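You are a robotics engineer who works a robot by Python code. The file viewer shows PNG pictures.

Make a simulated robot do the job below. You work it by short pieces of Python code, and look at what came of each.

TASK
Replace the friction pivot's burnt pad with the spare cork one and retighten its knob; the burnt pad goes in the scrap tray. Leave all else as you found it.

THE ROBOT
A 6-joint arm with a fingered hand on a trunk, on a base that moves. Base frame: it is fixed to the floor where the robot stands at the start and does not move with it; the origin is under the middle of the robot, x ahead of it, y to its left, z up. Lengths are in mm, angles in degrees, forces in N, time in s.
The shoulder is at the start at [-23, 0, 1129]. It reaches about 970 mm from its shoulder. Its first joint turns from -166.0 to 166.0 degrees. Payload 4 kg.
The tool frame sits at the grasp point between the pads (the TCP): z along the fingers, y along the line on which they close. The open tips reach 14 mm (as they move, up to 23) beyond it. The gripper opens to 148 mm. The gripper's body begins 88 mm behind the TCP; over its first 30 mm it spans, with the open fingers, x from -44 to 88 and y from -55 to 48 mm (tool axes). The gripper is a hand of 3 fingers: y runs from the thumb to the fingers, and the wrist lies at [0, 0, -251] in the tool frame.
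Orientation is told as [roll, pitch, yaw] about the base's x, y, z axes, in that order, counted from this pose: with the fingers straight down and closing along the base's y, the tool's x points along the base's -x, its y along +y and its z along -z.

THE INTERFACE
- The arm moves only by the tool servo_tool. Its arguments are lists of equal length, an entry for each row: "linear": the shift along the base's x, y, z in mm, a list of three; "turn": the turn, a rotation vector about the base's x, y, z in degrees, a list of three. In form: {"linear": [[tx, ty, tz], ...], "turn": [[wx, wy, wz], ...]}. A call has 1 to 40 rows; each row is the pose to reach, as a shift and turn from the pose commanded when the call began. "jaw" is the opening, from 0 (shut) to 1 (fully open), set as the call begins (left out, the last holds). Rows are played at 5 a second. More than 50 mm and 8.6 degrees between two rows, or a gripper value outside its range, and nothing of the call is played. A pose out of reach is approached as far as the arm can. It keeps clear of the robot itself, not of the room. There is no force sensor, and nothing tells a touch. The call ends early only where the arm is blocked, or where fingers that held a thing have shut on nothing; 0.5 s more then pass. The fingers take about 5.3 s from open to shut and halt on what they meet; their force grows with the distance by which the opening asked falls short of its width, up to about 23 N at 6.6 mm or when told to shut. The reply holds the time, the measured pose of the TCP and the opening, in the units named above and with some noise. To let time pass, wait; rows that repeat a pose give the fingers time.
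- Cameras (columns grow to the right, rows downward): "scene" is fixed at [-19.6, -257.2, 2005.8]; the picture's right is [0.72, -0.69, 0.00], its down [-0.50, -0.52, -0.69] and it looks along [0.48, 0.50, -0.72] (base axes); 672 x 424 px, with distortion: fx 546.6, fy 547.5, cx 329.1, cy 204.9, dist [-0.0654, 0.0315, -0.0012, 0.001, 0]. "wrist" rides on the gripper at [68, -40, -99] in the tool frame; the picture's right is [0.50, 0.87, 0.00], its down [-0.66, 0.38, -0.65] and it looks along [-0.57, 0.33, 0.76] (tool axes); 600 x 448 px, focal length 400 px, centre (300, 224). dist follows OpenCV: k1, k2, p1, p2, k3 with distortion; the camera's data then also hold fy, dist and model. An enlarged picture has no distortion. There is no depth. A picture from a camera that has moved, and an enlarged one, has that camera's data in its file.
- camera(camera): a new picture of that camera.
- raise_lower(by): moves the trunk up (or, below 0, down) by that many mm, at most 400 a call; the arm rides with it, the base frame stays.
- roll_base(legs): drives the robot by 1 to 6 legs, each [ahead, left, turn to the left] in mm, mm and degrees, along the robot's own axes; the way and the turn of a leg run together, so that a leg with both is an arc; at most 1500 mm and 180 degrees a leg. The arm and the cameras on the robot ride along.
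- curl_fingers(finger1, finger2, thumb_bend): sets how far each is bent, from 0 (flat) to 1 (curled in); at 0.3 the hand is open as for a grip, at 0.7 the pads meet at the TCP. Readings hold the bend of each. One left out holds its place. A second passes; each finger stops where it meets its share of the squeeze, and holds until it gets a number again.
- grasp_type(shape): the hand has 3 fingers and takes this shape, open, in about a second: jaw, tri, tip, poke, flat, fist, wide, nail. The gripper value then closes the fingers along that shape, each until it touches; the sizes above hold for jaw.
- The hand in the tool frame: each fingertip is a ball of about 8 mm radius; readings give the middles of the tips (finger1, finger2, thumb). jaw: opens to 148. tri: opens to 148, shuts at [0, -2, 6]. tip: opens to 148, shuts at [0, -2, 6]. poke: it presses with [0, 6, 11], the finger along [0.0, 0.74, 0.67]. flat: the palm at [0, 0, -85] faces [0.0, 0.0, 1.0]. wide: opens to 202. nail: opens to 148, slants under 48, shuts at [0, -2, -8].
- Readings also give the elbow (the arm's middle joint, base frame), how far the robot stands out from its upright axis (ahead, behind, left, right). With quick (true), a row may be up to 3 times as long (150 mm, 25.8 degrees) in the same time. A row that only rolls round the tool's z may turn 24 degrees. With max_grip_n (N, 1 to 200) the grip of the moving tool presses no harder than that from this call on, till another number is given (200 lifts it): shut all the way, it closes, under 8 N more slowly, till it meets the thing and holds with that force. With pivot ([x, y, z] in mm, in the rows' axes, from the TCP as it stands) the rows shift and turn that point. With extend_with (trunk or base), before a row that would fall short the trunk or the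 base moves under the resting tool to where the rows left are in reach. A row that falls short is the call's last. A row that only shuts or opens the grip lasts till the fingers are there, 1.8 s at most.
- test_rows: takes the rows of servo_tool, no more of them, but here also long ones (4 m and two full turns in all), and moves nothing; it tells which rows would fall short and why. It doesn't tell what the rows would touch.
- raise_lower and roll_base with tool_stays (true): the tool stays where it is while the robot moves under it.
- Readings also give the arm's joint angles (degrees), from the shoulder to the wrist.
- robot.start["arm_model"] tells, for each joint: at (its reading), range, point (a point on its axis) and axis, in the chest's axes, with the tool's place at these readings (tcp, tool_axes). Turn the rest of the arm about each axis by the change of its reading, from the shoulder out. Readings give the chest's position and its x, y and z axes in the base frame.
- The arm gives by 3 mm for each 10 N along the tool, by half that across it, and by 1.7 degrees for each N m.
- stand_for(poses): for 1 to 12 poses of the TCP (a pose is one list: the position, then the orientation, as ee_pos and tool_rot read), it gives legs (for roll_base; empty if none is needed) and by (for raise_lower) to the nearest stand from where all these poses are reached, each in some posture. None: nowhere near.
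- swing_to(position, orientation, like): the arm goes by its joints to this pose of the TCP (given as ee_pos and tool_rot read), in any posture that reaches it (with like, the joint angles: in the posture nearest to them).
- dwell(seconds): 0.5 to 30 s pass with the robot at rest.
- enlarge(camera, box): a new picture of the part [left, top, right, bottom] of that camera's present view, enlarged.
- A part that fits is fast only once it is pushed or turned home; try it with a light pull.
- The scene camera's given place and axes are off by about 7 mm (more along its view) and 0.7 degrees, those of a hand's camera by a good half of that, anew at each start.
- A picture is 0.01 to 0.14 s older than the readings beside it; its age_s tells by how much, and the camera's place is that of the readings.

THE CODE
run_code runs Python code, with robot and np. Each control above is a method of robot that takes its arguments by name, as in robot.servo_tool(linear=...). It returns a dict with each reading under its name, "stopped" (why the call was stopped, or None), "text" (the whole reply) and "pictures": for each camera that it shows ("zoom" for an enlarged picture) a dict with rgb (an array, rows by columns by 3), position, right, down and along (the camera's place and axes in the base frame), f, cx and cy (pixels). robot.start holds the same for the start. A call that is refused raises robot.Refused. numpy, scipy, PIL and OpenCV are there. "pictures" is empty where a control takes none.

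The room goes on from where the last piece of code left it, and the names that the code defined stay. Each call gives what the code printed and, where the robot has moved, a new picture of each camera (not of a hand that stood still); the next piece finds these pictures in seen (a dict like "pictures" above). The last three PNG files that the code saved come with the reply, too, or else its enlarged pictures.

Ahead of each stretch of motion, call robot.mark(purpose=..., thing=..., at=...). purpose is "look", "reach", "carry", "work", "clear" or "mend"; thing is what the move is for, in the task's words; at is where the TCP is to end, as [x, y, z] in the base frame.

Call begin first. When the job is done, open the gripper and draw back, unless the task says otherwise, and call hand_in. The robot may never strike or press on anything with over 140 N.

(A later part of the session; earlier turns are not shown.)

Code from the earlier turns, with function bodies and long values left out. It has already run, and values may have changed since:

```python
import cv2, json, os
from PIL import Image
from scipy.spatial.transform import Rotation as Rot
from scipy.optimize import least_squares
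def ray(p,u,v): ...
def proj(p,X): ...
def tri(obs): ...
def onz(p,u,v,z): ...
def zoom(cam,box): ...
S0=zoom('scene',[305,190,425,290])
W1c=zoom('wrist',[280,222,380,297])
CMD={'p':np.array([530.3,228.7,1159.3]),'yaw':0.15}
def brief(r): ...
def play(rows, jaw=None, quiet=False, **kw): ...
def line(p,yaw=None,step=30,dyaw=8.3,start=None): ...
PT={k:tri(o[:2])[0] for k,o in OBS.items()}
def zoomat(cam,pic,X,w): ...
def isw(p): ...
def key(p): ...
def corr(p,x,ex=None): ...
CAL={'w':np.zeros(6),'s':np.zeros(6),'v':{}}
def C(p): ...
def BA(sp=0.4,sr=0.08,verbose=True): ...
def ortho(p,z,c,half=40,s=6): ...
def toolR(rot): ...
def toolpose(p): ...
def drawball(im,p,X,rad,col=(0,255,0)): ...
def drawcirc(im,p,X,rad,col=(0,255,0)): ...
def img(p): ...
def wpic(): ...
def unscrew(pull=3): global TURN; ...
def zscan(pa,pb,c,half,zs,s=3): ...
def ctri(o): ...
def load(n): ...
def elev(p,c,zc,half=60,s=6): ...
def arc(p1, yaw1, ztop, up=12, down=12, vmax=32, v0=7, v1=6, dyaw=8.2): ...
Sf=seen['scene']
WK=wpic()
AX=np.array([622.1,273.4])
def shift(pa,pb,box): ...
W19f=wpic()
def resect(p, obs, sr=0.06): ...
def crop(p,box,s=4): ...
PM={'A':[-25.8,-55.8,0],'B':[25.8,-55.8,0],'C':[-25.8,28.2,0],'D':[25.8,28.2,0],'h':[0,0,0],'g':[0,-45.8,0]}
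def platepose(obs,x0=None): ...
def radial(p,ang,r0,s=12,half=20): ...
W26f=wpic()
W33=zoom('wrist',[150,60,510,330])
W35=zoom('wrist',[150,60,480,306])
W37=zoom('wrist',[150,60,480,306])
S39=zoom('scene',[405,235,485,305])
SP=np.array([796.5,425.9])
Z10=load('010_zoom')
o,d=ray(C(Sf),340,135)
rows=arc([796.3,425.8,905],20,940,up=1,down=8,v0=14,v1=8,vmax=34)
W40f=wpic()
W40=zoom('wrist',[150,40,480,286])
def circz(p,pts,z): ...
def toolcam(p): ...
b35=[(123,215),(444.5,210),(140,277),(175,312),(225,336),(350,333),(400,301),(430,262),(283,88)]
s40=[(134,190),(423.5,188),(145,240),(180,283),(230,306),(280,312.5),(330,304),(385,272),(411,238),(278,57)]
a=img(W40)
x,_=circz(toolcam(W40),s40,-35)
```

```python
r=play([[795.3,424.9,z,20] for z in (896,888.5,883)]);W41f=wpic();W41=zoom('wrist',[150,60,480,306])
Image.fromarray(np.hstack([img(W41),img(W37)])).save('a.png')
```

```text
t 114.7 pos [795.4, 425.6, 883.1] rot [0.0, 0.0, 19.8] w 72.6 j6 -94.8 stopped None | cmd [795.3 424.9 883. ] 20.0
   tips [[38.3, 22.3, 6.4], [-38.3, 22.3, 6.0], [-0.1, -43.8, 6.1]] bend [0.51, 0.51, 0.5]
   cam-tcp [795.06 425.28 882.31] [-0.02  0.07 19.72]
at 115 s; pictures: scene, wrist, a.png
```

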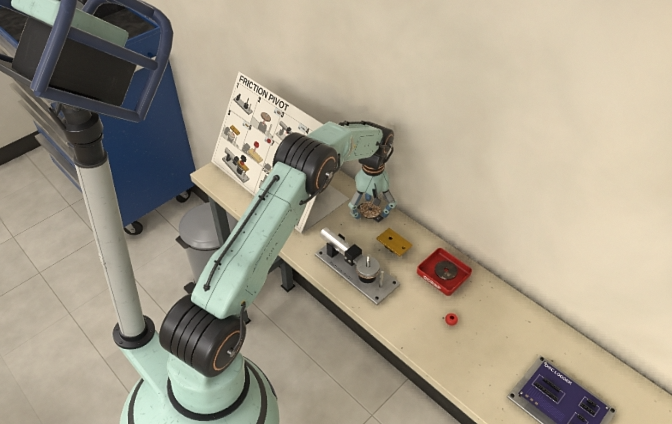

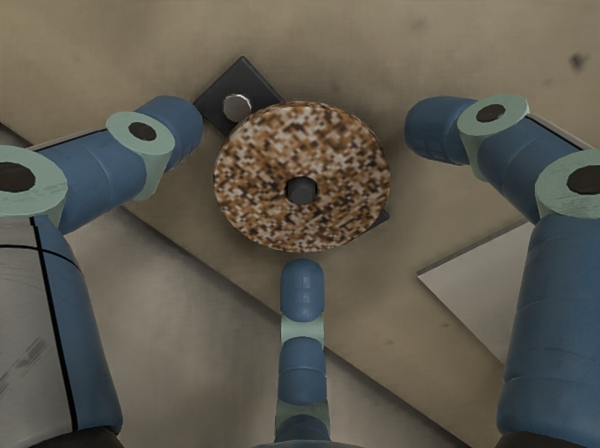

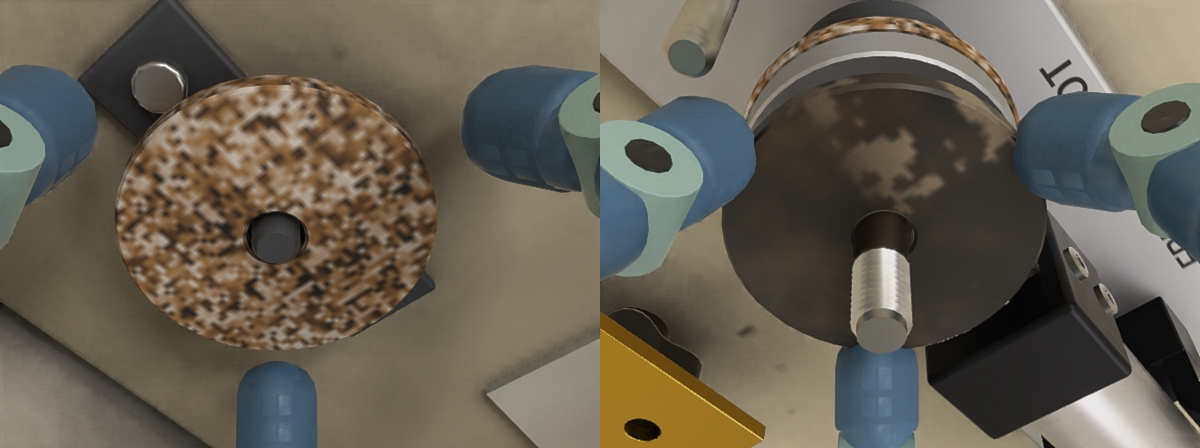

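```python
r=play([[*CMD['p'],20]],jaw=0);W42f=wpic();W42=zoom('wrist',[150,60,480,306])
robot.mark(purpose='carry',thing="spare cork pad",at=[*AX,926])
r=play([[795.3,424.9,z,20] for z in (887,893,902)]);W43f=wpic();W43=zoom('wrist',[150,60,480,306])
print([shift(W42,W43,b) for b in ([180,120,240,180],[320,120,380,180],[250,275,310,330])])
```

```text
t 116.2 pos [795.4, 425.4, 883.4] rot [0.0, -0.1, 19.8] w 53.7 j6 -94.8 stopped None | cmd [795.3 424.9 883. ] 20.0
   tips [[30.2, 16.9, 4.9], [-29.4, 17.5, 6.6], [0.1, -33.5, 4.8]] bend [0.56, 0.55, 0.56]
   cam-tcp [795.08 425.09 882.57] [-0.03  0.01 19.7 ]
t 117.2 pos [795.4, 426.1, 902.6] rot [0.0, -0.1, 19.8] w 49.2 j6 -94.8 stopped None | cmd [795.3 424.9 902. ] 20.0
   tips [[24.6, 13.6, 4.4], [-25.6, 16.5, 5.4], [0.3, -29.0, 4.2]] bend [0.59, 0.58, 0.57]
   cam-tcp [794.7  425.06 902.39] [-0.13  0.01 19.74]
[array([-14.35, -23.24,   0.44], dtype=float32), array([ -3.97, -10.67,   0.18]), array([1.35, 6.9 , 0.07])]
at 117 s; pictures: scene, wrist, 271_zoom.png, 274_zoom.png
```

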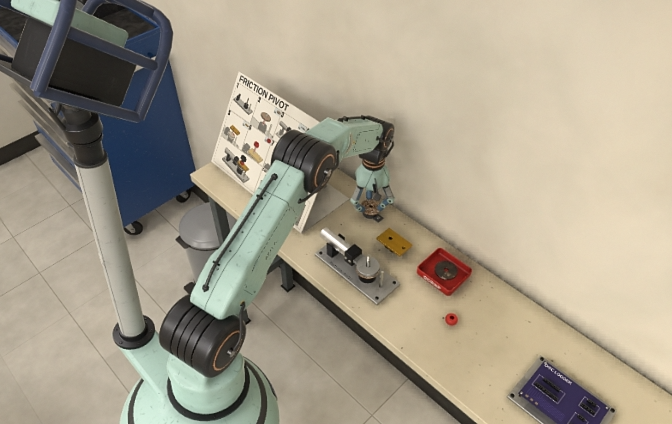

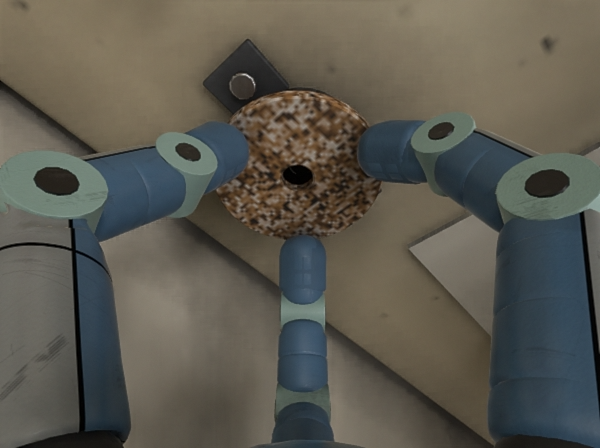

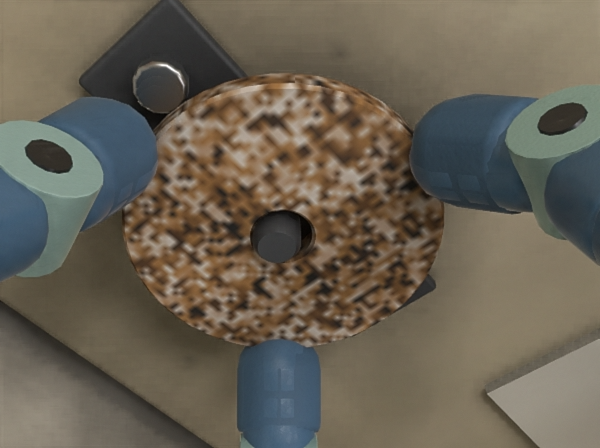

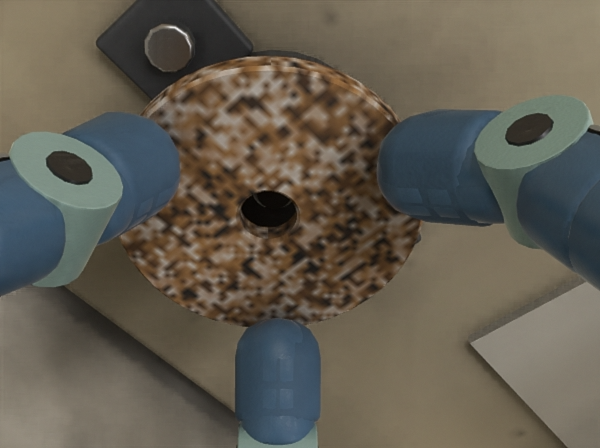

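```python
W44f=wpic();Image.fromarray(img(W44f)).save('a.png');W44=zoom('wrist',[150,40,480,286]);Image.fromarray(img(W44)).save('b.png')
S44=zoom('scene',[340,178,410,238]);Image.fromarray(img(S44)).save('c.png')
```

```text
cam-tcp [794.7  425.06 902.39] [-0.13  0.01 19.74]
at 117 s; pictures: a.png, b.png, c.png
```

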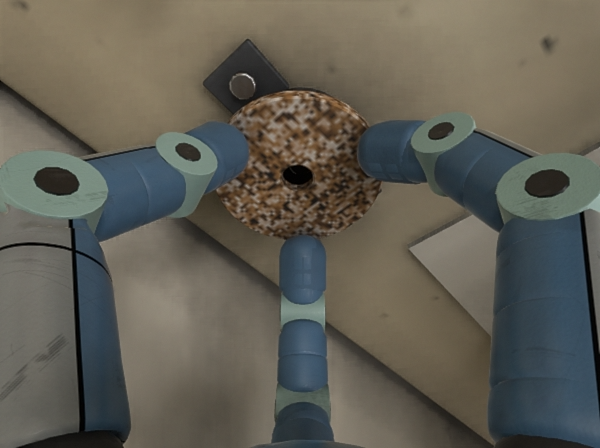

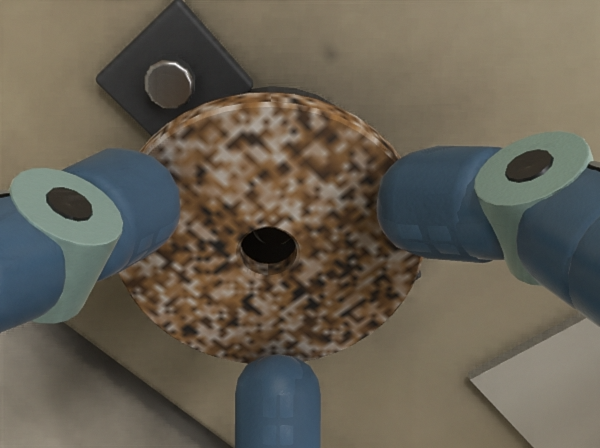

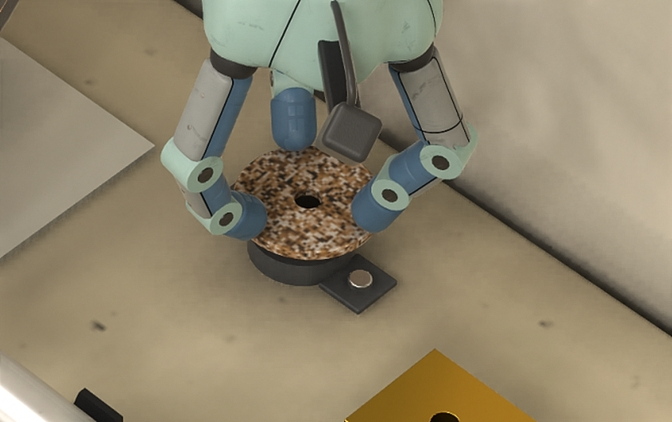

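```python
def padpose(pref,cref,pnew):
    # texture points of the pad's top in a reference picture (pad flat, centre cref in the hand-fixed frame) -> pose in the new picture
    g0=cv2.cvtColor(img(pref),cv2.COLOR_RGB2GRAY);g1=cv2.cvtColor(img(pnew),cv2.COLOR_RGB2GRAY)
    sift=cv2.SIFT_create(contrastThreshold=0.02);k0,d0=sift.detectAndCompute(g0,None);k1,d1=sift.detectAndCompute(g1,None)
    ms=[m for m,n in cv2.BFMatcher().knnMatch(d0,d1,k=2) if m.distance<0.75*n.distance]
    q0=toolcam(pref);q1=toolcam(pnew);P=[];U=[]
    for m in ms:
        X=onz(q0,*k0[m.queryIdx].pt,cref[2])-cref
        if 8<np.linalg.norm(X)<27: P.append(X);U.append(k1[m.trainIdx].pt)
    P=np.array(P);U=np.array(U)
    f=lambda x:(proj(q1,x[:3]+P@Rot.from_rotvec(np.radians(x[3:])).as_matrix().T)-U).ravel()
    s=least_squares(f,np.r_[cref,0,0,0],loss='soft_l1');s=least_squares(f,s.x,loss='cauchy',f_scale=0.5)
    print('pad',s.x,'n',len(P),'med',np.median(np.abs(s.fun)));return s.x
cref=np.array([-1.18,-1.07,-34.0])
for p in (W41,W42,W44): padpose(W40,cref,p)
print('screw rel',onz(toolcam(W40),173,64,-44.2),onz(toolcam(W41),157,88,-21.6),onz(toolcam(W44),168,86,-41.2))
for p,uv in [(W37,(284,236))]: print(onz(toolcam(p),*uv,-11.7))
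```

```text
pad [  0.94   0.63 -11.83   0.07   0.04  -0.13] n 499 med 0.062237192814492914
pad [ -0.19   1.32 -12.05   0.09   0.03   1.14] n 471 med 0.06590381508317478
pad [  1.54  -0.99 -17.65  -0.05   0.38   3.28] n 368 med 0.0736081268291997
screw rel [ -1.29 -33.45 -44.2 ] [  0.54 -32.14 -21.6 ] [  1.51 -31.6  -41.2 ]
[ -0.63   1.23 -11.7 ]
at 117 s; pictures: none, as the robot has not moved
```

```python
robot.mark(purpose='mend',thing="spare cork pad",at=[796.3,425.6,880.5])
r=robot.dwell(seconds=0.5);brief(r);W45f=wpic();W45=zoom('wrist',[150,40,480,286]);x=padpose(W40,cref,W45)
```

```text
t 117.7 pos [795.7, 426.1, 902.8] rot [0.0, -0.1, 19.8] w 49.2 j6 -94.9 stopped None | cmd [795.3 424.9 902. ] 20.0
   tips [[25.3, 12.1, 4.6], [-25.6, 16.5, 5.4], [0.3, -29.0, 4.2]] bend [0.59, 0.58, 0.57]
   cam-tcp [794.97 425.06 902.48] [-0.13  0.02 19.75]
pad [  1.53  -1.11 -17.66  -0.13   0.46   3.36] n 373 med 0.07159233179640978
at 118 s; pictures: scene, wrist, 281_zoom.png
```

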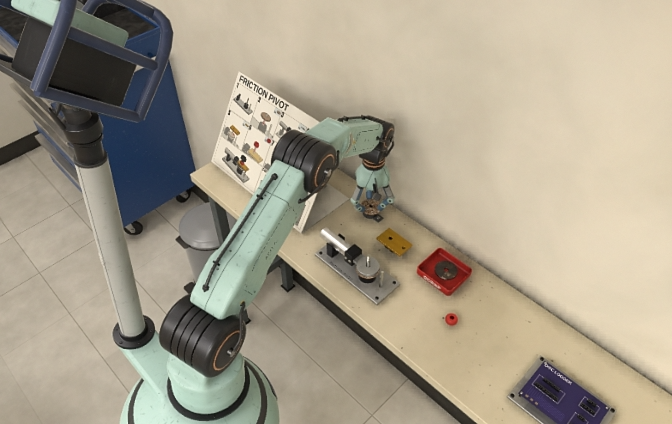

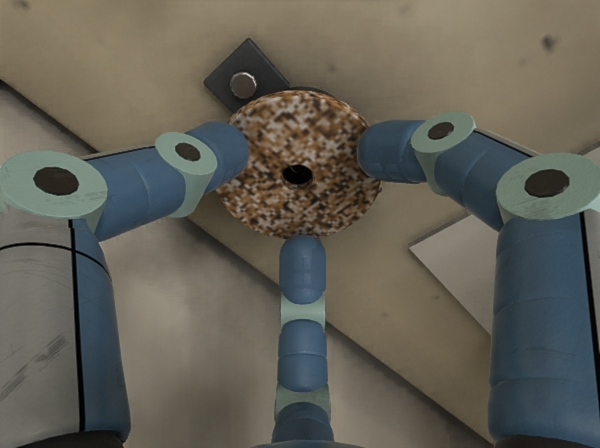

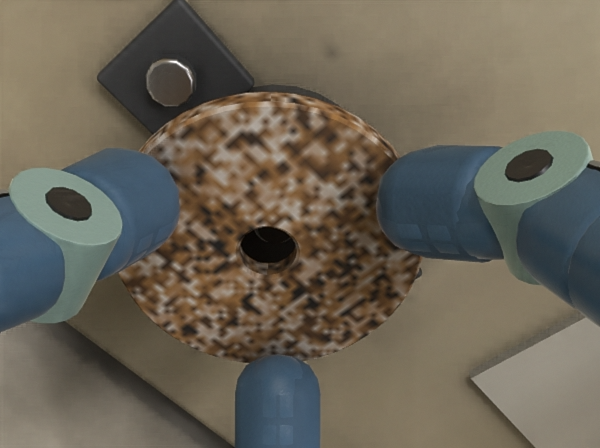

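```python
robot.mark(purpose='carry',thing="spare cork pad",at=[620.5,274.6,931])
rows=arc([621.0,274.2,977],20,995,up=10,down=6,v0=8,v1=6,vmax=24);print(np.array(rows))
r=play(rows);W46f=wpic();W46=zoom('wrist',[150,40,480,286]);x=padpose(W40,cref,W46)
P46=zoom('wrist',[130,0,280,112]);S46=zoom('scene',[345,230,405,288])
```

```text
[[795.3  424.9  909.95  20.  ]
 [795.11 424.74 922.57  20.  ]
 [793.66 423.48 941.67  20.  ]
 [788.99 419.45 964.03  20.  ]
 [779.18 410.96 983.15  20.  ]
 [763.68 397.56 993.63  20.  ]
 [746.14 382.39 995.    20.  ]
 [728.52 367.16 995.    20.  ]
 [710.9  351.93 995.    20.  ]
 [693.28 336.7  995.    20.  ]
 [675.67 321.46 995.    20.  ]
 [658.05 306.23 994.96  20.  ]
 [640.65 291.19 993.82  20.  ]
 [627.2  279.56 990.47  20.  ]
 [621.01 274.21 983.27  20.  ]
 [621.   274.2  977.    20.  ]]
t 121.3 pos [620.5, 277.2, 977.7] rot [0.0, -0.1, 19.8] w 49.7 j6 -109.0 stopped None | cmd [621.  274.2 977. ] 20.0
   tips [[26.3, 12.8, 3.9], [-25.6, 16.5, 5.4], [0.3, -29.0, 4.2]] bend [0.59, 0.58, 0.57]
   cam-tcp [621.22 275.23 976.1 ] [-0.15  0.08 19.9 ]
pad [  1.47  -1.28 -17.67  -0.15   0.55   3.77] n 375 med 0.06677512152474208
at 121 s; pictures: scene, wrist, 285_zoom.png, 286_zoom.png, 287_zoom.png
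```

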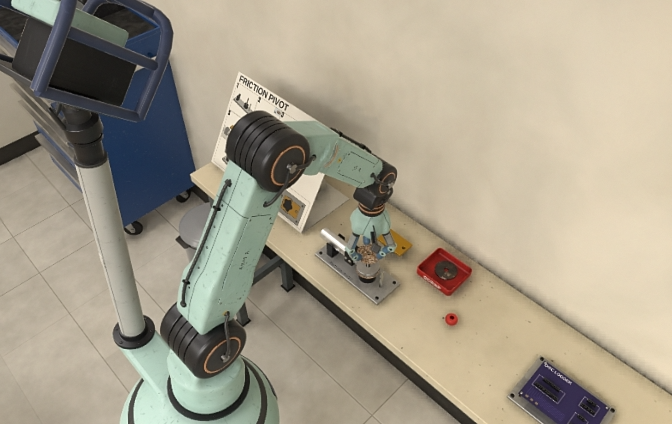

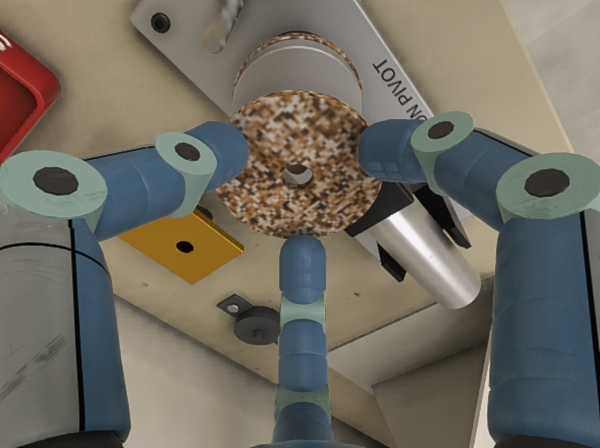

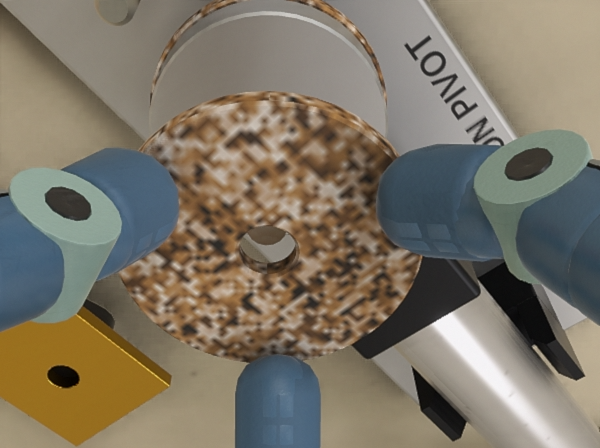

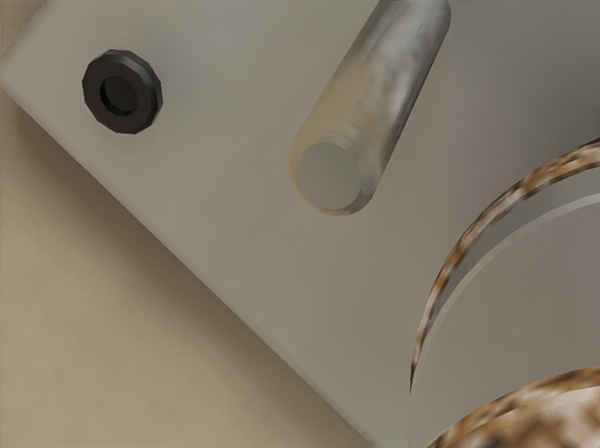

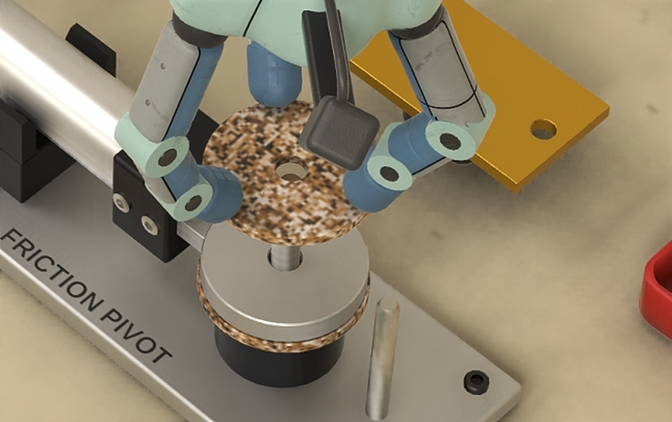

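```python
t46=resect(W46f,[(P46,'pin',329,176),(P46,'sB',121,94),(W46f,'hscr',234,309.5)])
print('pad',t46+x[:3],'stud',PT['stud'])
H=zoom('wrist',[255,140,345,210]);a=img(H);drawcirc(a,C(H),PT['stud'],4.0);drawcirc(a,toolcam(H),x[:3],5.8,(255,255,0));drawcirc(a,toolcam(H),x[:3]-[0,0,5],5.8,(0,255,255));Image.fromarray(a).save('a.png')
```

```text
resect [-0.49  0.12 -0.06 -0.03  0.07 -0.06] tcp [620.66 275.24 975.93] res [-0.49  1.69  0.82 -2.27 -1.14 -0.07]
pad [622.13 273.96 958.26] stud [621.81 273.52 950.26]
at 121 s; pictures: a.png
```

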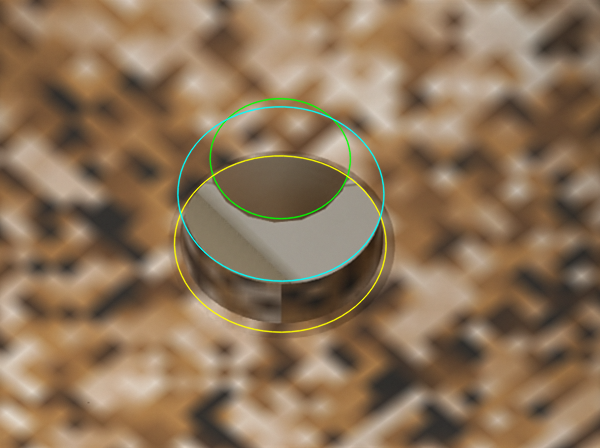

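```python
r=play([[620.9,273.9,z,20] for z in (974,971,967,962)]);W47f=wpic();W47=zoom('wrist',[150,40,480,286]);x=padpose(W40,cref,W47)
H=zoom('wrist',[255,140,345,210])
```

```text
t 122.5 pos [622.4, 275.9, 961.6] rot [0.0, -0.1, 19.8] w 49.7 j6 -109.1 stopped None | cmd [620.9 273.9 962. ] 20.0
   tips [[26.3, 12.8, 3.9], [-25.6, 16.5, 5.4], [0.3, -29.0, 4.2]] bend [0.59, 0.58, 0.57]
   cam-tcp [621.59 275.08 961.01] [-0.07  0.11 19.84]
pad [  1.44  -1.27 -17.65  -0.1    0.6    3.72] n 364 med 0.06647097943853453
at 123 s; pictures: scene, wrist, 292_zoom.png, 293_zoom.png
```

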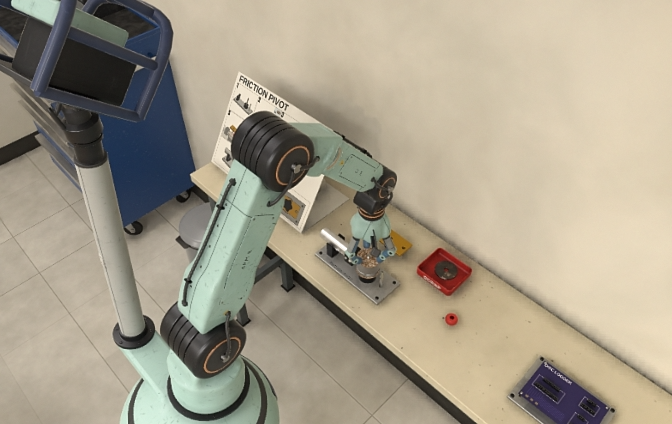

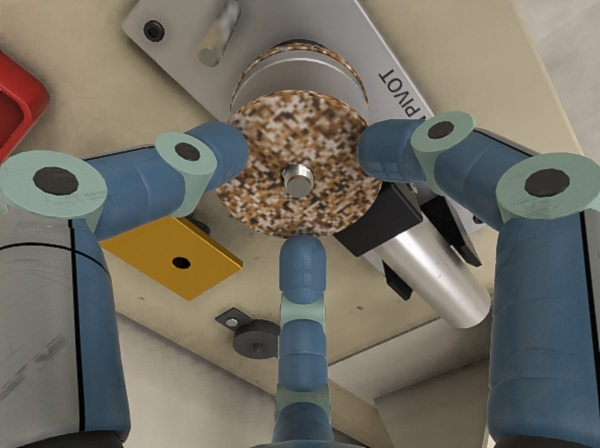

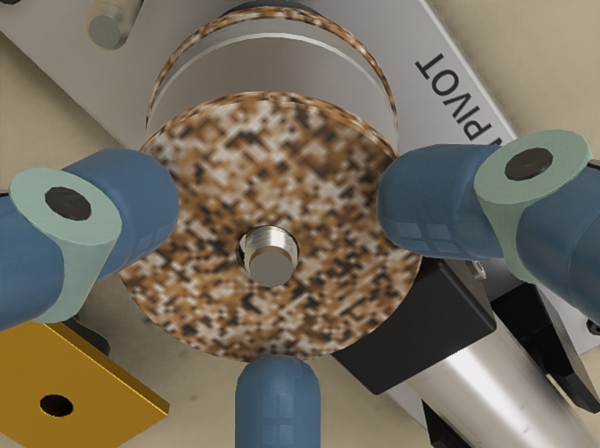

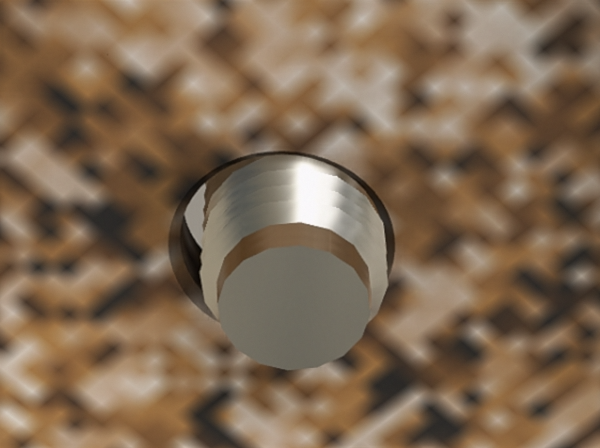

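```python
r=play([[620.2,273.8,z,20] for z in (957,950,943,937,933,930.6)]);W48f=wpic();W48=zoom('wrist',[150,40,480,286]);x=padpose(W40,cref,W48)
S48=zoom('scene',[345,238,405,292])
```

```text
t 124.1 pos [621.5, 275.0, 932.4] rot [0.0, -0.1, 19.8] w 50.7 j6 -109.3 stopped None | cmd [620.2 273.8 930.6] 20.0
   tips [[25.5, 14.3, 4.1], [-25.1, 15.1, 4.0], [0.3, -29.0, 4.2]] bend [0.6, 0.58, 0.57]
   cam-tcp [620.17 273.97 930.99] [-0.01 -0.16 19.87]
pad [  1.77  -1.05 -17.24  -0.04   0.14   3.93] n 324 med 0.0785078649357871
at 124 s; pictures: scene, wrist, 297_zoom.png, 298_zoom.png
```

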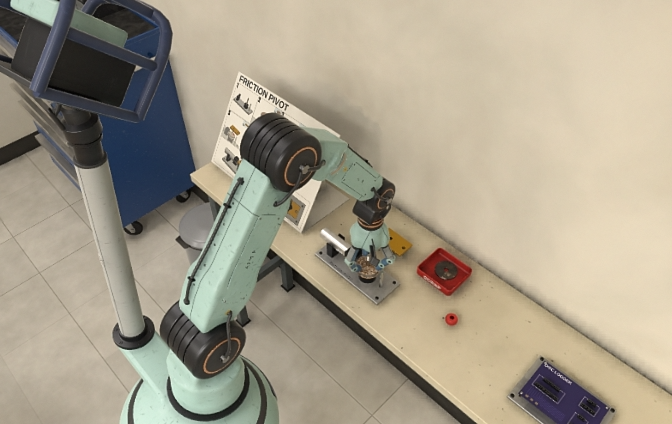

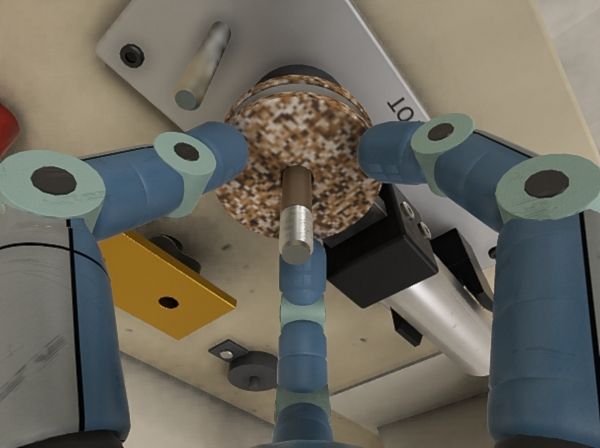

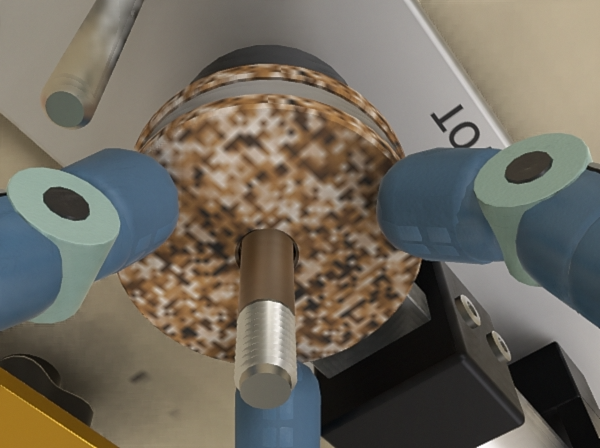

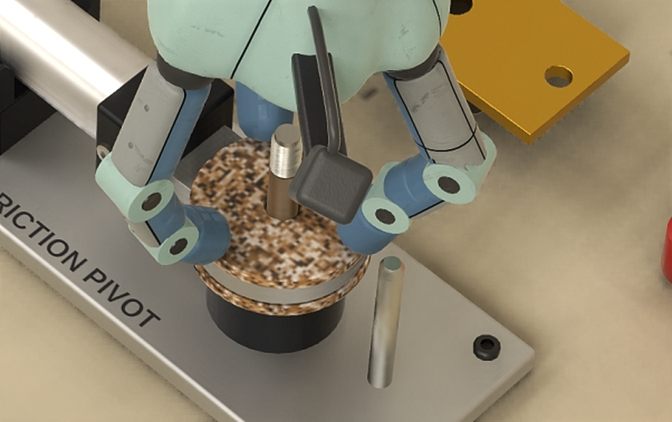

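```python
robot.mark(purpose='clear',thing="spare cork pad",at=[620.2,273.8,975])
r=play([[*CMD['p'],20]],jaw=0.38);W49f=wpic();W49=zoom('wrist',[150,40,480,286]);x=padpose(W40,cref,W49)
def plateinhand(obs):
    def res(x):
        R=Rot.from_rotvec(np.radians(x[3:])).as_matrix()
        return np.concatenate([proj(toolcam(p),x[:3]+R@np.array(PM[n]))[0]-[u,v] for p,n,u,v in obs])
    s=least_squares(res,np.r_[0,35,-11,0,0,0.]);print('plate in hand',s.x,'res',s.fun);return s.x
x33=plateinhand([(W33,'A',233,68),(W33,'B',112,266),(W33,'C',575,260),(W33,'D',416,393),(W33,'g',211,199),(W33,'h',395,288)])
robot.mark(purpose='reach',thing="yellow pressure plate of the friction pivot",at=[744.5,268.5,898])
rows=arc([744.5,268.5,915],0.6,992,up=42,down=10,v0=9,v1=8,vmax=30);print(np.array(rows))
r=play(rows[:4],quiet=True)
r=play(rows[4:],jaw=0.5);W50f=wpic();W50=zoom('wrist',[150,30,510,300])
S50=zoom('scene',[345,238,405,292])
```

```text
t 125.4 pos [621.1, 275.6, 930.2] rot [-0.1, 0.0, 19.8] w 57.8 j6 -109.1 stopped None | cmd [620.2 273.8 930.6] 20.0
   tips [[31.2, 18.4, 6.2], [-32.1, 18.6, 5.8], [0.0, -37.8, 6.5]] bend [0.55, 0.55, 0.54]
   cam-tcp [619.52 274.63 931.01] [-0.05  0.05 19.8 ]
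pad [  1.98  -0.5  -15.81  -0.04   0.05   3.79] n 411 med 0.06350346244953187
plate in hand [ 0.02 35.94 -9.22 -0.32  0.4  -0.2 ] res [-0.07 -0.72  0.07  0.02  0.08  0.41  0.35 -0.22  0.47  0.98 -0.88 -0.43]
[[620.2  273.8  939.14  20.  ]
 [620.2  273.8  947.69  20.  ]
 [620.2  273.8  956.24  20.  ]
 [620.2  273.8  968.29  20.  ]
 [627.25 273.5  984.01  18.46]
 [650.77 272.5  990.75  15.75]
 [679.14 271.29 992.    12.63]
 [707.41 270.08 989.87   9.51]
 [731.01 269.08 974.93   6.38]
 [741.45 268.63 952.84   3.68]
 [744.18 268.51 934.74   1.67]
 [744.5  268.5  922.72   0.6 ]
 [744.5  268.5  915.     0.6 ]]
t 128.9 pos [744.9, 267.1, 914.5] rot [-0.1, 0.2, 0.4] w 72.5 j6 -90.6 stopped None | cmd [744.5 268.5 915. ] 0.6
   tips [[38.6, 22.3, 5.5], [-39.5, 22.1, 6.0], [0.3, -44.3, 6.5]] bend [0.5, 0.5, 0.51]
   cam-tcp [744.03 266.66 915.55] [-0.18  0.11  0.4 ]
at 129 s; pictures: scene, wrist, 302_zoom.png, 306_zoom.png, 307_zoom.png
```

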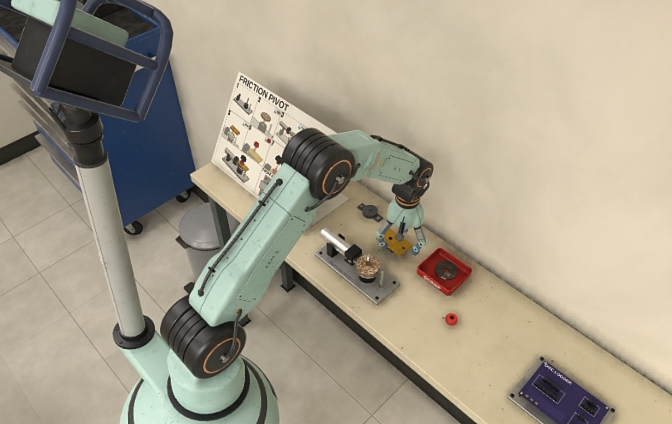

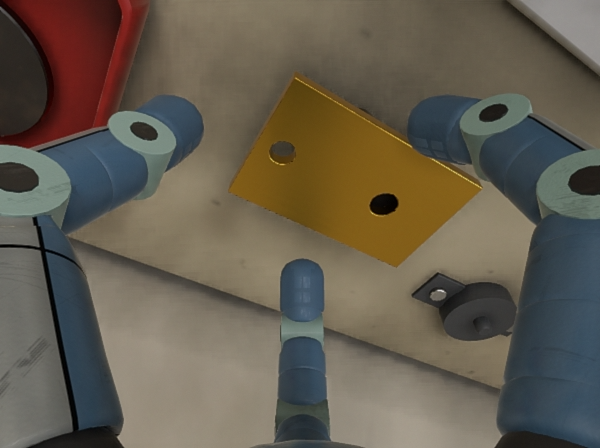

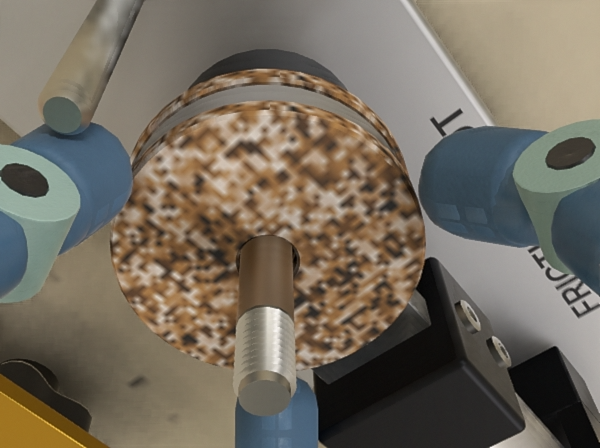

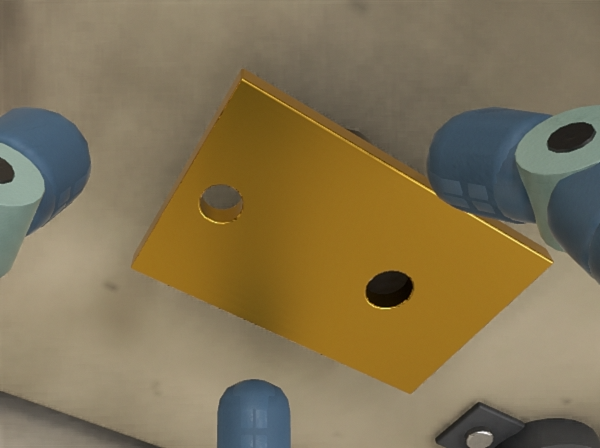

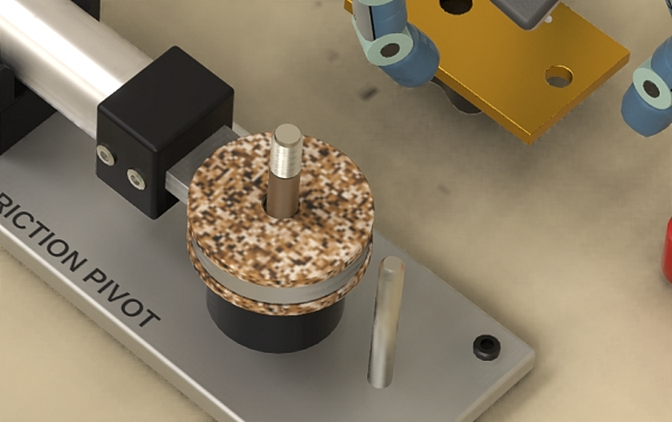

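```python
x50=plateinhand([(W50,'A',241,79),(W50,'B',131,266),(W50,'C',553,263),(W50,'D',411,394),(W50,'g',221,204),(W50,'h',389.5,289.5)])
d=x50[:3]-[-0.2,35.8,-9.9];print(d);tg=CMD['p']+d
r=play([[tg[0],tg[1],tg[2]+k,0.3] for k in (10,4,0)],max_grip_n=12);W51f=wpic();W51=zoom('wrist',[150,60,510,330])
print([shift(W33,W51,b) for b in ([185,175,240,225],[365,262,425,312])])
```

```text
plate in hand [ -0.41  37.34 -27.14   0.47   0.27   0.13] res [-0.05 -0.05  0.3   0.79  0.8   0.21 -0.25 -0.02  0.5  -0.44 -1.42 -0.45]
[ -0.21   1.54 -17.24]
t 129.9 pos [744.8, 269.6, 897.8] rot [-0.1, 0.2, 0.4] w 72.5 j6 -90.4 stopped None | cmd [744.29 270.04 897.76] 0.3
   tips [[38.6, 22.3, 5.5], [-39.5, 22.1, 6.0], [0.3, -44.3, 6.5]] bend [0.5, 0.5, 0.51]
   cam-tcp [744.32 268.95 896.46] [-0.19  0.26  0.48]
[array([-2.32, -4.07,  0.89]), array([-1.61, -3.48,  0.97])]
at 130 s; pictures: scene, wrist, 311_zoom.png
```

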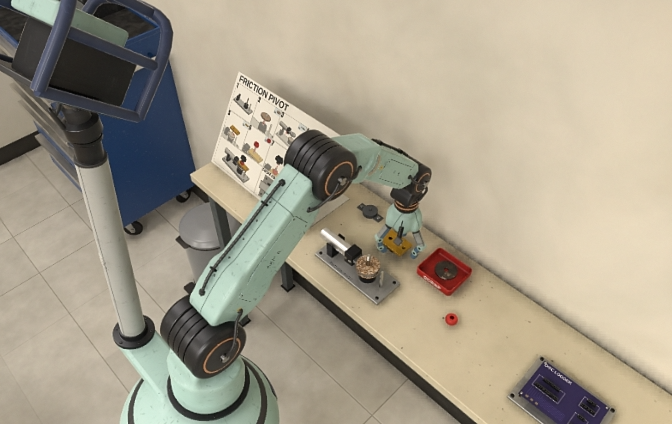

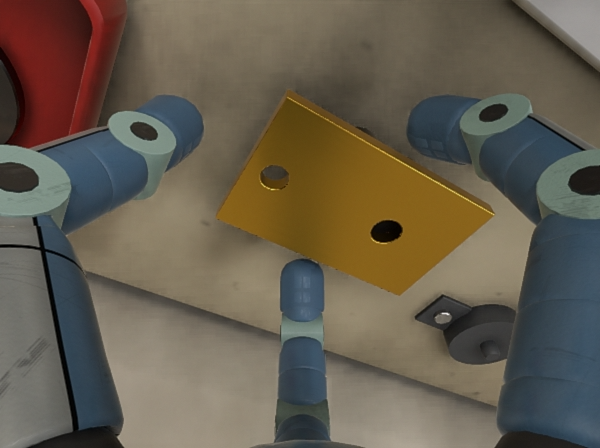

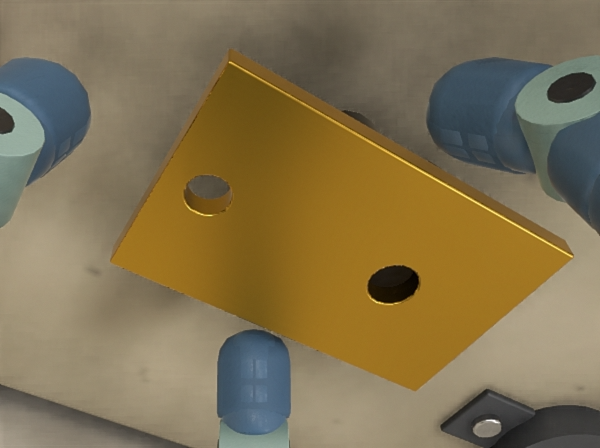

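```python
x51=plateinhand([(W51,'A',229,62),(W51,'B',110,261),(W51,'C',574,256),(W51,'D',416,390),(W51,'g',208,195),(W51,'h',393.5,284.5)])
r=robot.curl_fingers(finger1=0.56,finger2=0.56,thumb_bend=0.602);brief(r);W52f=wpic();W52=zoom('wrist',[150,60,510,330])
gb=([182,170,237,220],[363,258,423,310])
sh=[shift(W51,W52,b) for b in gb];print(sh)
if max(np.linalg.norm(s_[:2]) for s_ in sh)<7:
    robot.mark(purpose='carry',thing="yellow pressure plate of the friction pivot",at=[622.4,237.7,929.5])
    r=play([[*(CMD['p']+[0,0,k]),0.3] for k in (3,8)]);W53f=wpic();W53=zoom('wrist',[150,60,510,330]);print([shift(W52,W53,b) for b in gb])
```

```text
plate in hand [-0.53 35.07 -9.7  -0.15  0.55  0.12] res [-0.19 -0.34  0.14  0.54  0.45  0.48 -0.1  -0.01  0.66  0.2  -1.01 -0.83]
t 131.1 pos [744.9, 269.4, 898.0] rot [-0.1, 0.2, 0.4] w 40.8 j6 -90.4 stopped None | cmd [744.29 270.04 897.76] 0.3
   tips [[32.7, 17.6, 6.9], [-31.3, 18.0, 6.8], [0.0, -26.9, 6.4]] bend [0.54, 0.55, 0.6]
   cam-tcp [744.47 268.65 896.69] [-0.18  0.24  0.47]
[array([ 0.81, -0.78,  0.93]), array([ 1.31, -1.3 ,  0.99])]
t 132.1 pos [745.1, 269.8, 905.7] rot [-0.2, 0.2, 0.4] w 39.8 j6 -90.3 stopped None | cmd [744.29 270.04 905.76] 0.3
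   tips [[31.9, 18.9, 6.9], [-31.1, 19.3, 7.3], [-0.2, -24.9, 6.6]] bend [0.54, 0.54, 0.61]
   cam-tcp [744.97 268.67 906.74] [-0.15  0.13  0.44]
[array([8.26, 3.84, 0.8 ]), array([ 5.95, -4.18,  0.81])]
at 132 s; pictures: scene, wrist, 315_zoom.png, 318_zoom.png
```

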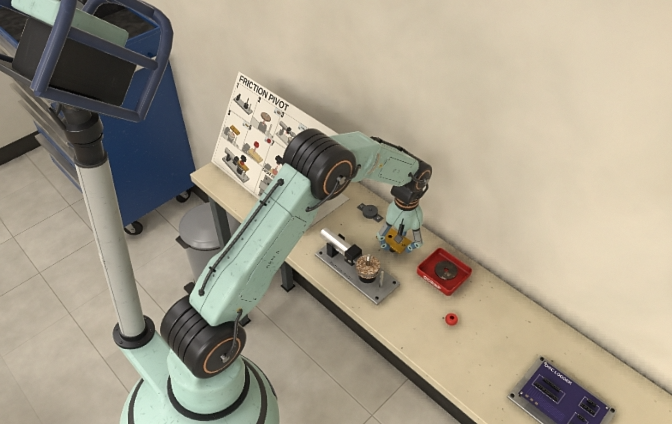

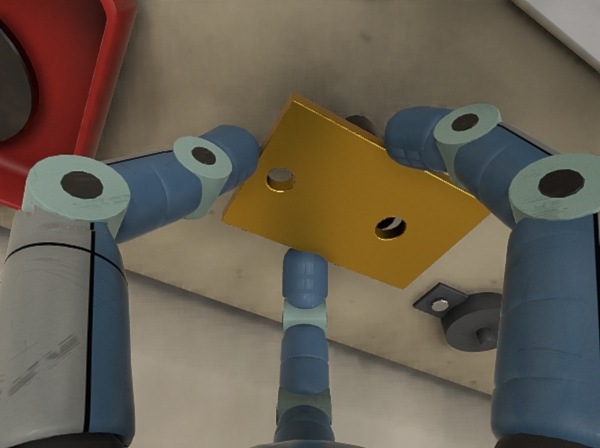

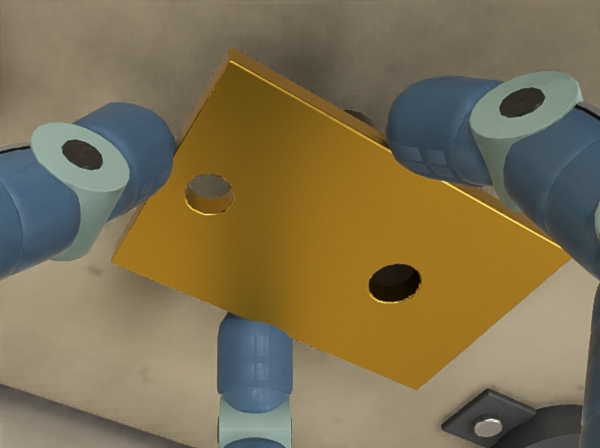

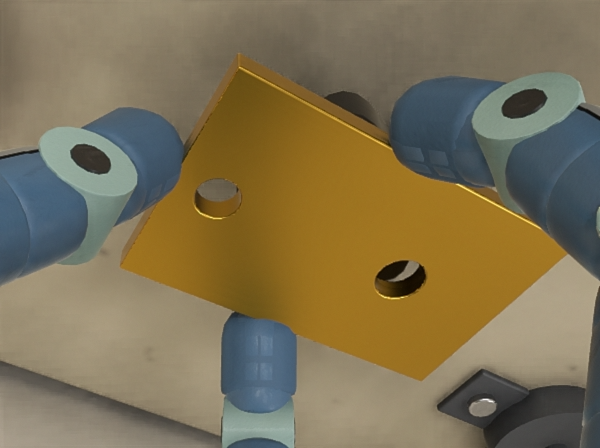

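```python
x53=plateinhand([(W53,'A',238,67),(W53,'B',120,266),(W53,'D',422,381),(W53,'g',217.5,198),(W53,'h',400.5,279)])
r=robot.dwell(seconds=0.5);brief(r);W54f=wpic();W54=zoom('wrist',[150,60,510,330]);print([shift(W53,W54,b) for b in gb])
S54=zoomat('scene',C(Sf),[744,285,885],64)
```

```text
plate in hand [ -1.23  36.96 -11.55  -2.48   0.65   0.62] res [ 0.   -0.12 -0.3  -0.16  0.43 -0.11  0.46  0.28 -0.59  0.11]
t 132.6 pos [745.0, 269.8, 905.6] rot [-0.2, 0.2, 0.4] w 39.8 j6 -90.3 stopped None | cmd [744.29 270.04 905.76] 0.3
   tips [[31.9, 18.9, 6.9], [-31.1, 19.3, 7.3], [-0.2, -24.9, 6.6]] bend [0.54, 0.54, 0.61]
   cam-tcp [744.93 268.65 906.51] [-0.15  0.15  0.44]
[array([0.13, 0.01, 0.98]), array([ 0.16, -0.05,  0.99])]
at 133 s; pictures: scene, wrist, 322_zoom.png, 323_zoom.png
```

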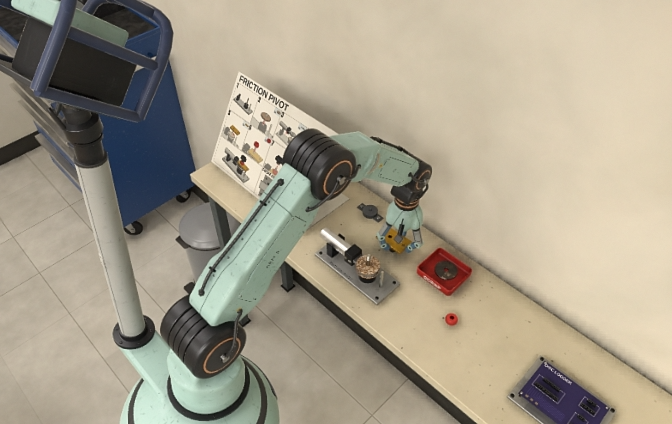

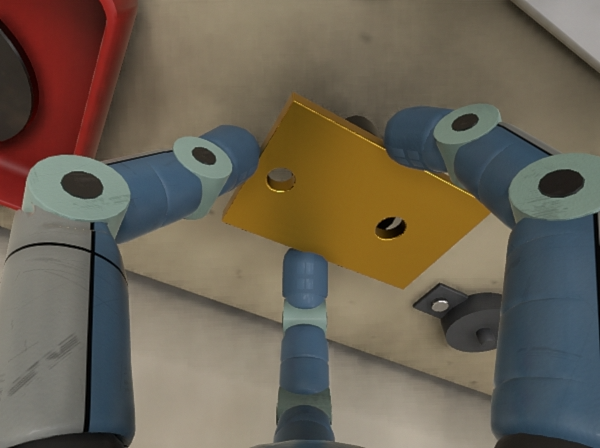

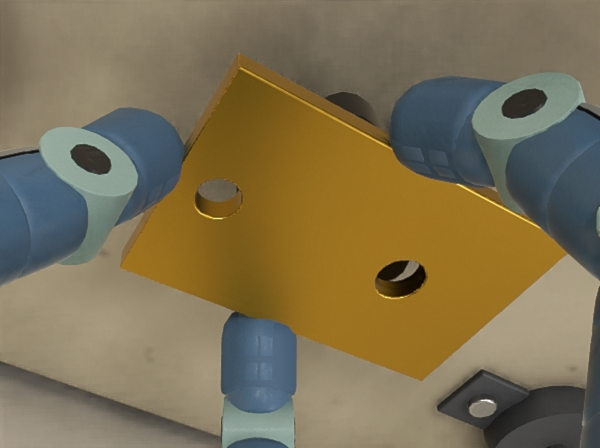

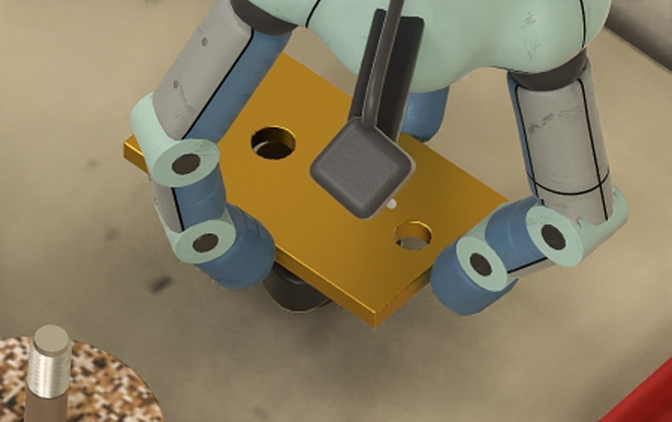

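```python
rows=arc([623.7,236.0,972],0.6,990,up=8,down=6,v0=8,v1=6,vmax=22);print(np.array(rows))
r=play(rows);W55f=wpic();W55=zoom('wrist',[150,60,510,330]);print([shift(W53,W55,b) for b in gb])
H55=zoom('wrist',[340,185,440,260]);P55=zoom('wrist',[180,0,330,112])
```

```text
[[744.29 270.04 913.6    0.3 ]
 [743.89 269.93 926.27   0.32]
 [741.51 269.25 944.68   0.35]
 [735.12 267.45 963.99   0.39]
 [722.91 264.01 979.86   0.42]
 [705.22 259.01 988.47   0.45]
 [685.63 253.48 990.     0.49]
 [665.92 247.92 989.86   0.52]
 [646.3  242.38 988.56   0.55]
 [630.54 237.93 985.08   0.58]
 [623.7  236.   977.95   0.6 ]
 [623.7  236.   972.     0.6 ]]
t 135.4 pos [624.0, 235.3, 972.0] rot [-0.2, 0.2, 0.4] w 39.6 j6 -95.2 stopped None | cmd [623.7 236.  972. ] 0.6
   tips [[31.9, 18.9, 6.9], [-31.1, 19.3, 7.3], [-0.2, -24.9, 6.6]] bend [0.54, 0.54, 0.61]
   cam-tcp [622.68 237.02 972.67] [-0.2   0.17  0.47]
[array([1.53, 0.92, 0.51]), array([ 0.22, -0.95,  0.65])]
at 135 s; pictures: scene, wrist, 327_zoom.png, 328_zoom.png, 329_zoom.png
```

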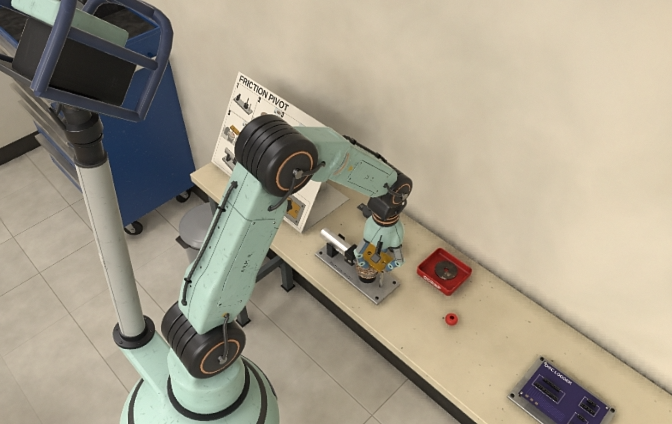

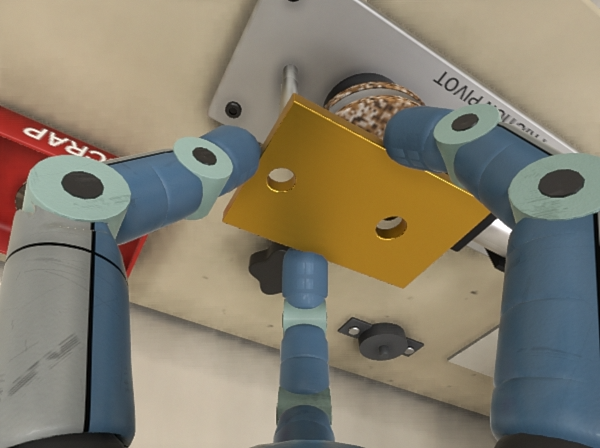

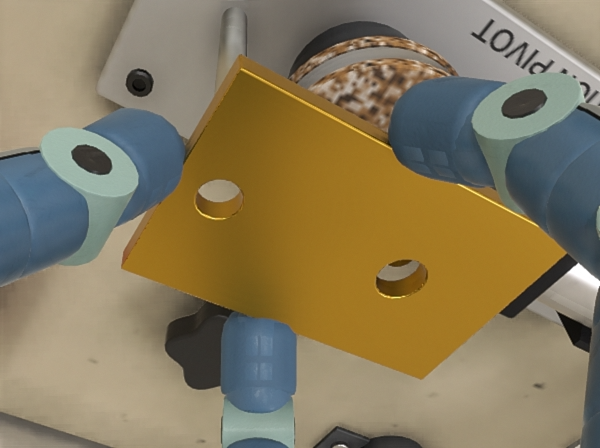

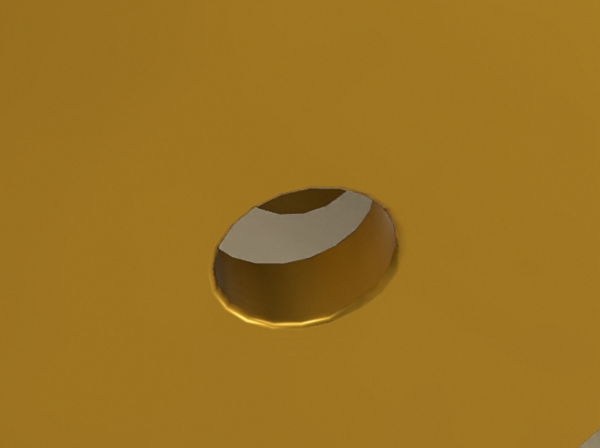

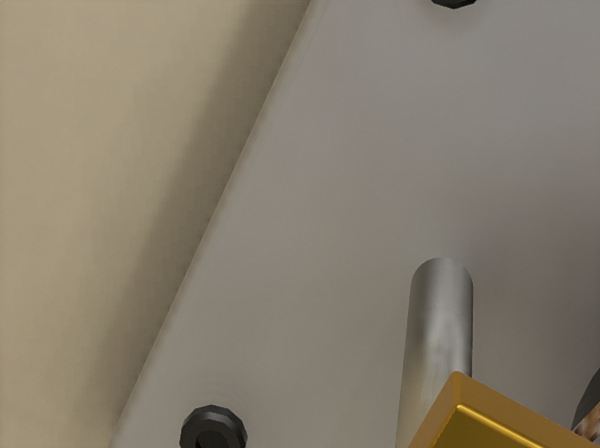

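```python
x55=plateinhand([(W55,'A',239.5,68),(W55,'B',122,266),(W55,'D',423,379.5),(W55,'g',219,199),(W55,'h',401.5,278.5)])
t55=resect(W55f,[(W55,'sB',139,83),(W55f,'hscr',353.5,332),(W55f,'spin',383,351)])
print(t55+x55[:3])
a=img(H55);drawcirc(a,C(H55),PT['stud'],4.0);drawcirc(a,toolcam(H55),x55[:3],5.8,(255,255,0));drawcirc(a,toolcam(H55),x55[:3]-[0.07,0.3,6],5.8,(0,255,255));Image.fromarray(a).save('a.png')
print([onz(C(H55),u,v,950.26) for u,v in [(256,207),(280,214),(307,213),(332,204),(347,191)]])
```

```text
plate in hand [ -1.29  37.31 -11.95  -2.75   0.96   0.75] res [-0.02  0.17 -0.43  0.01  0.41 -0.05  0.53 -0.24 -0.47  0.08]
resect [-0.28 -2.16  1.01  0.   -0.   -0.  ] tcp [622.4  234.86 973.68] res [-0.07 -0.   -0.5  -1.76  0.51  1.74]
[621.11 272.17 961.73]
[array([626.21, 274.61, 950.26]), array([625.87, 276.38, 950.26]), array([624.88, 277.88, 950.26]), array([623.4 , 278.82, 950.26]), array([622.01, 278.95, 950.26])]
at 135 s; pictures: a.png
```

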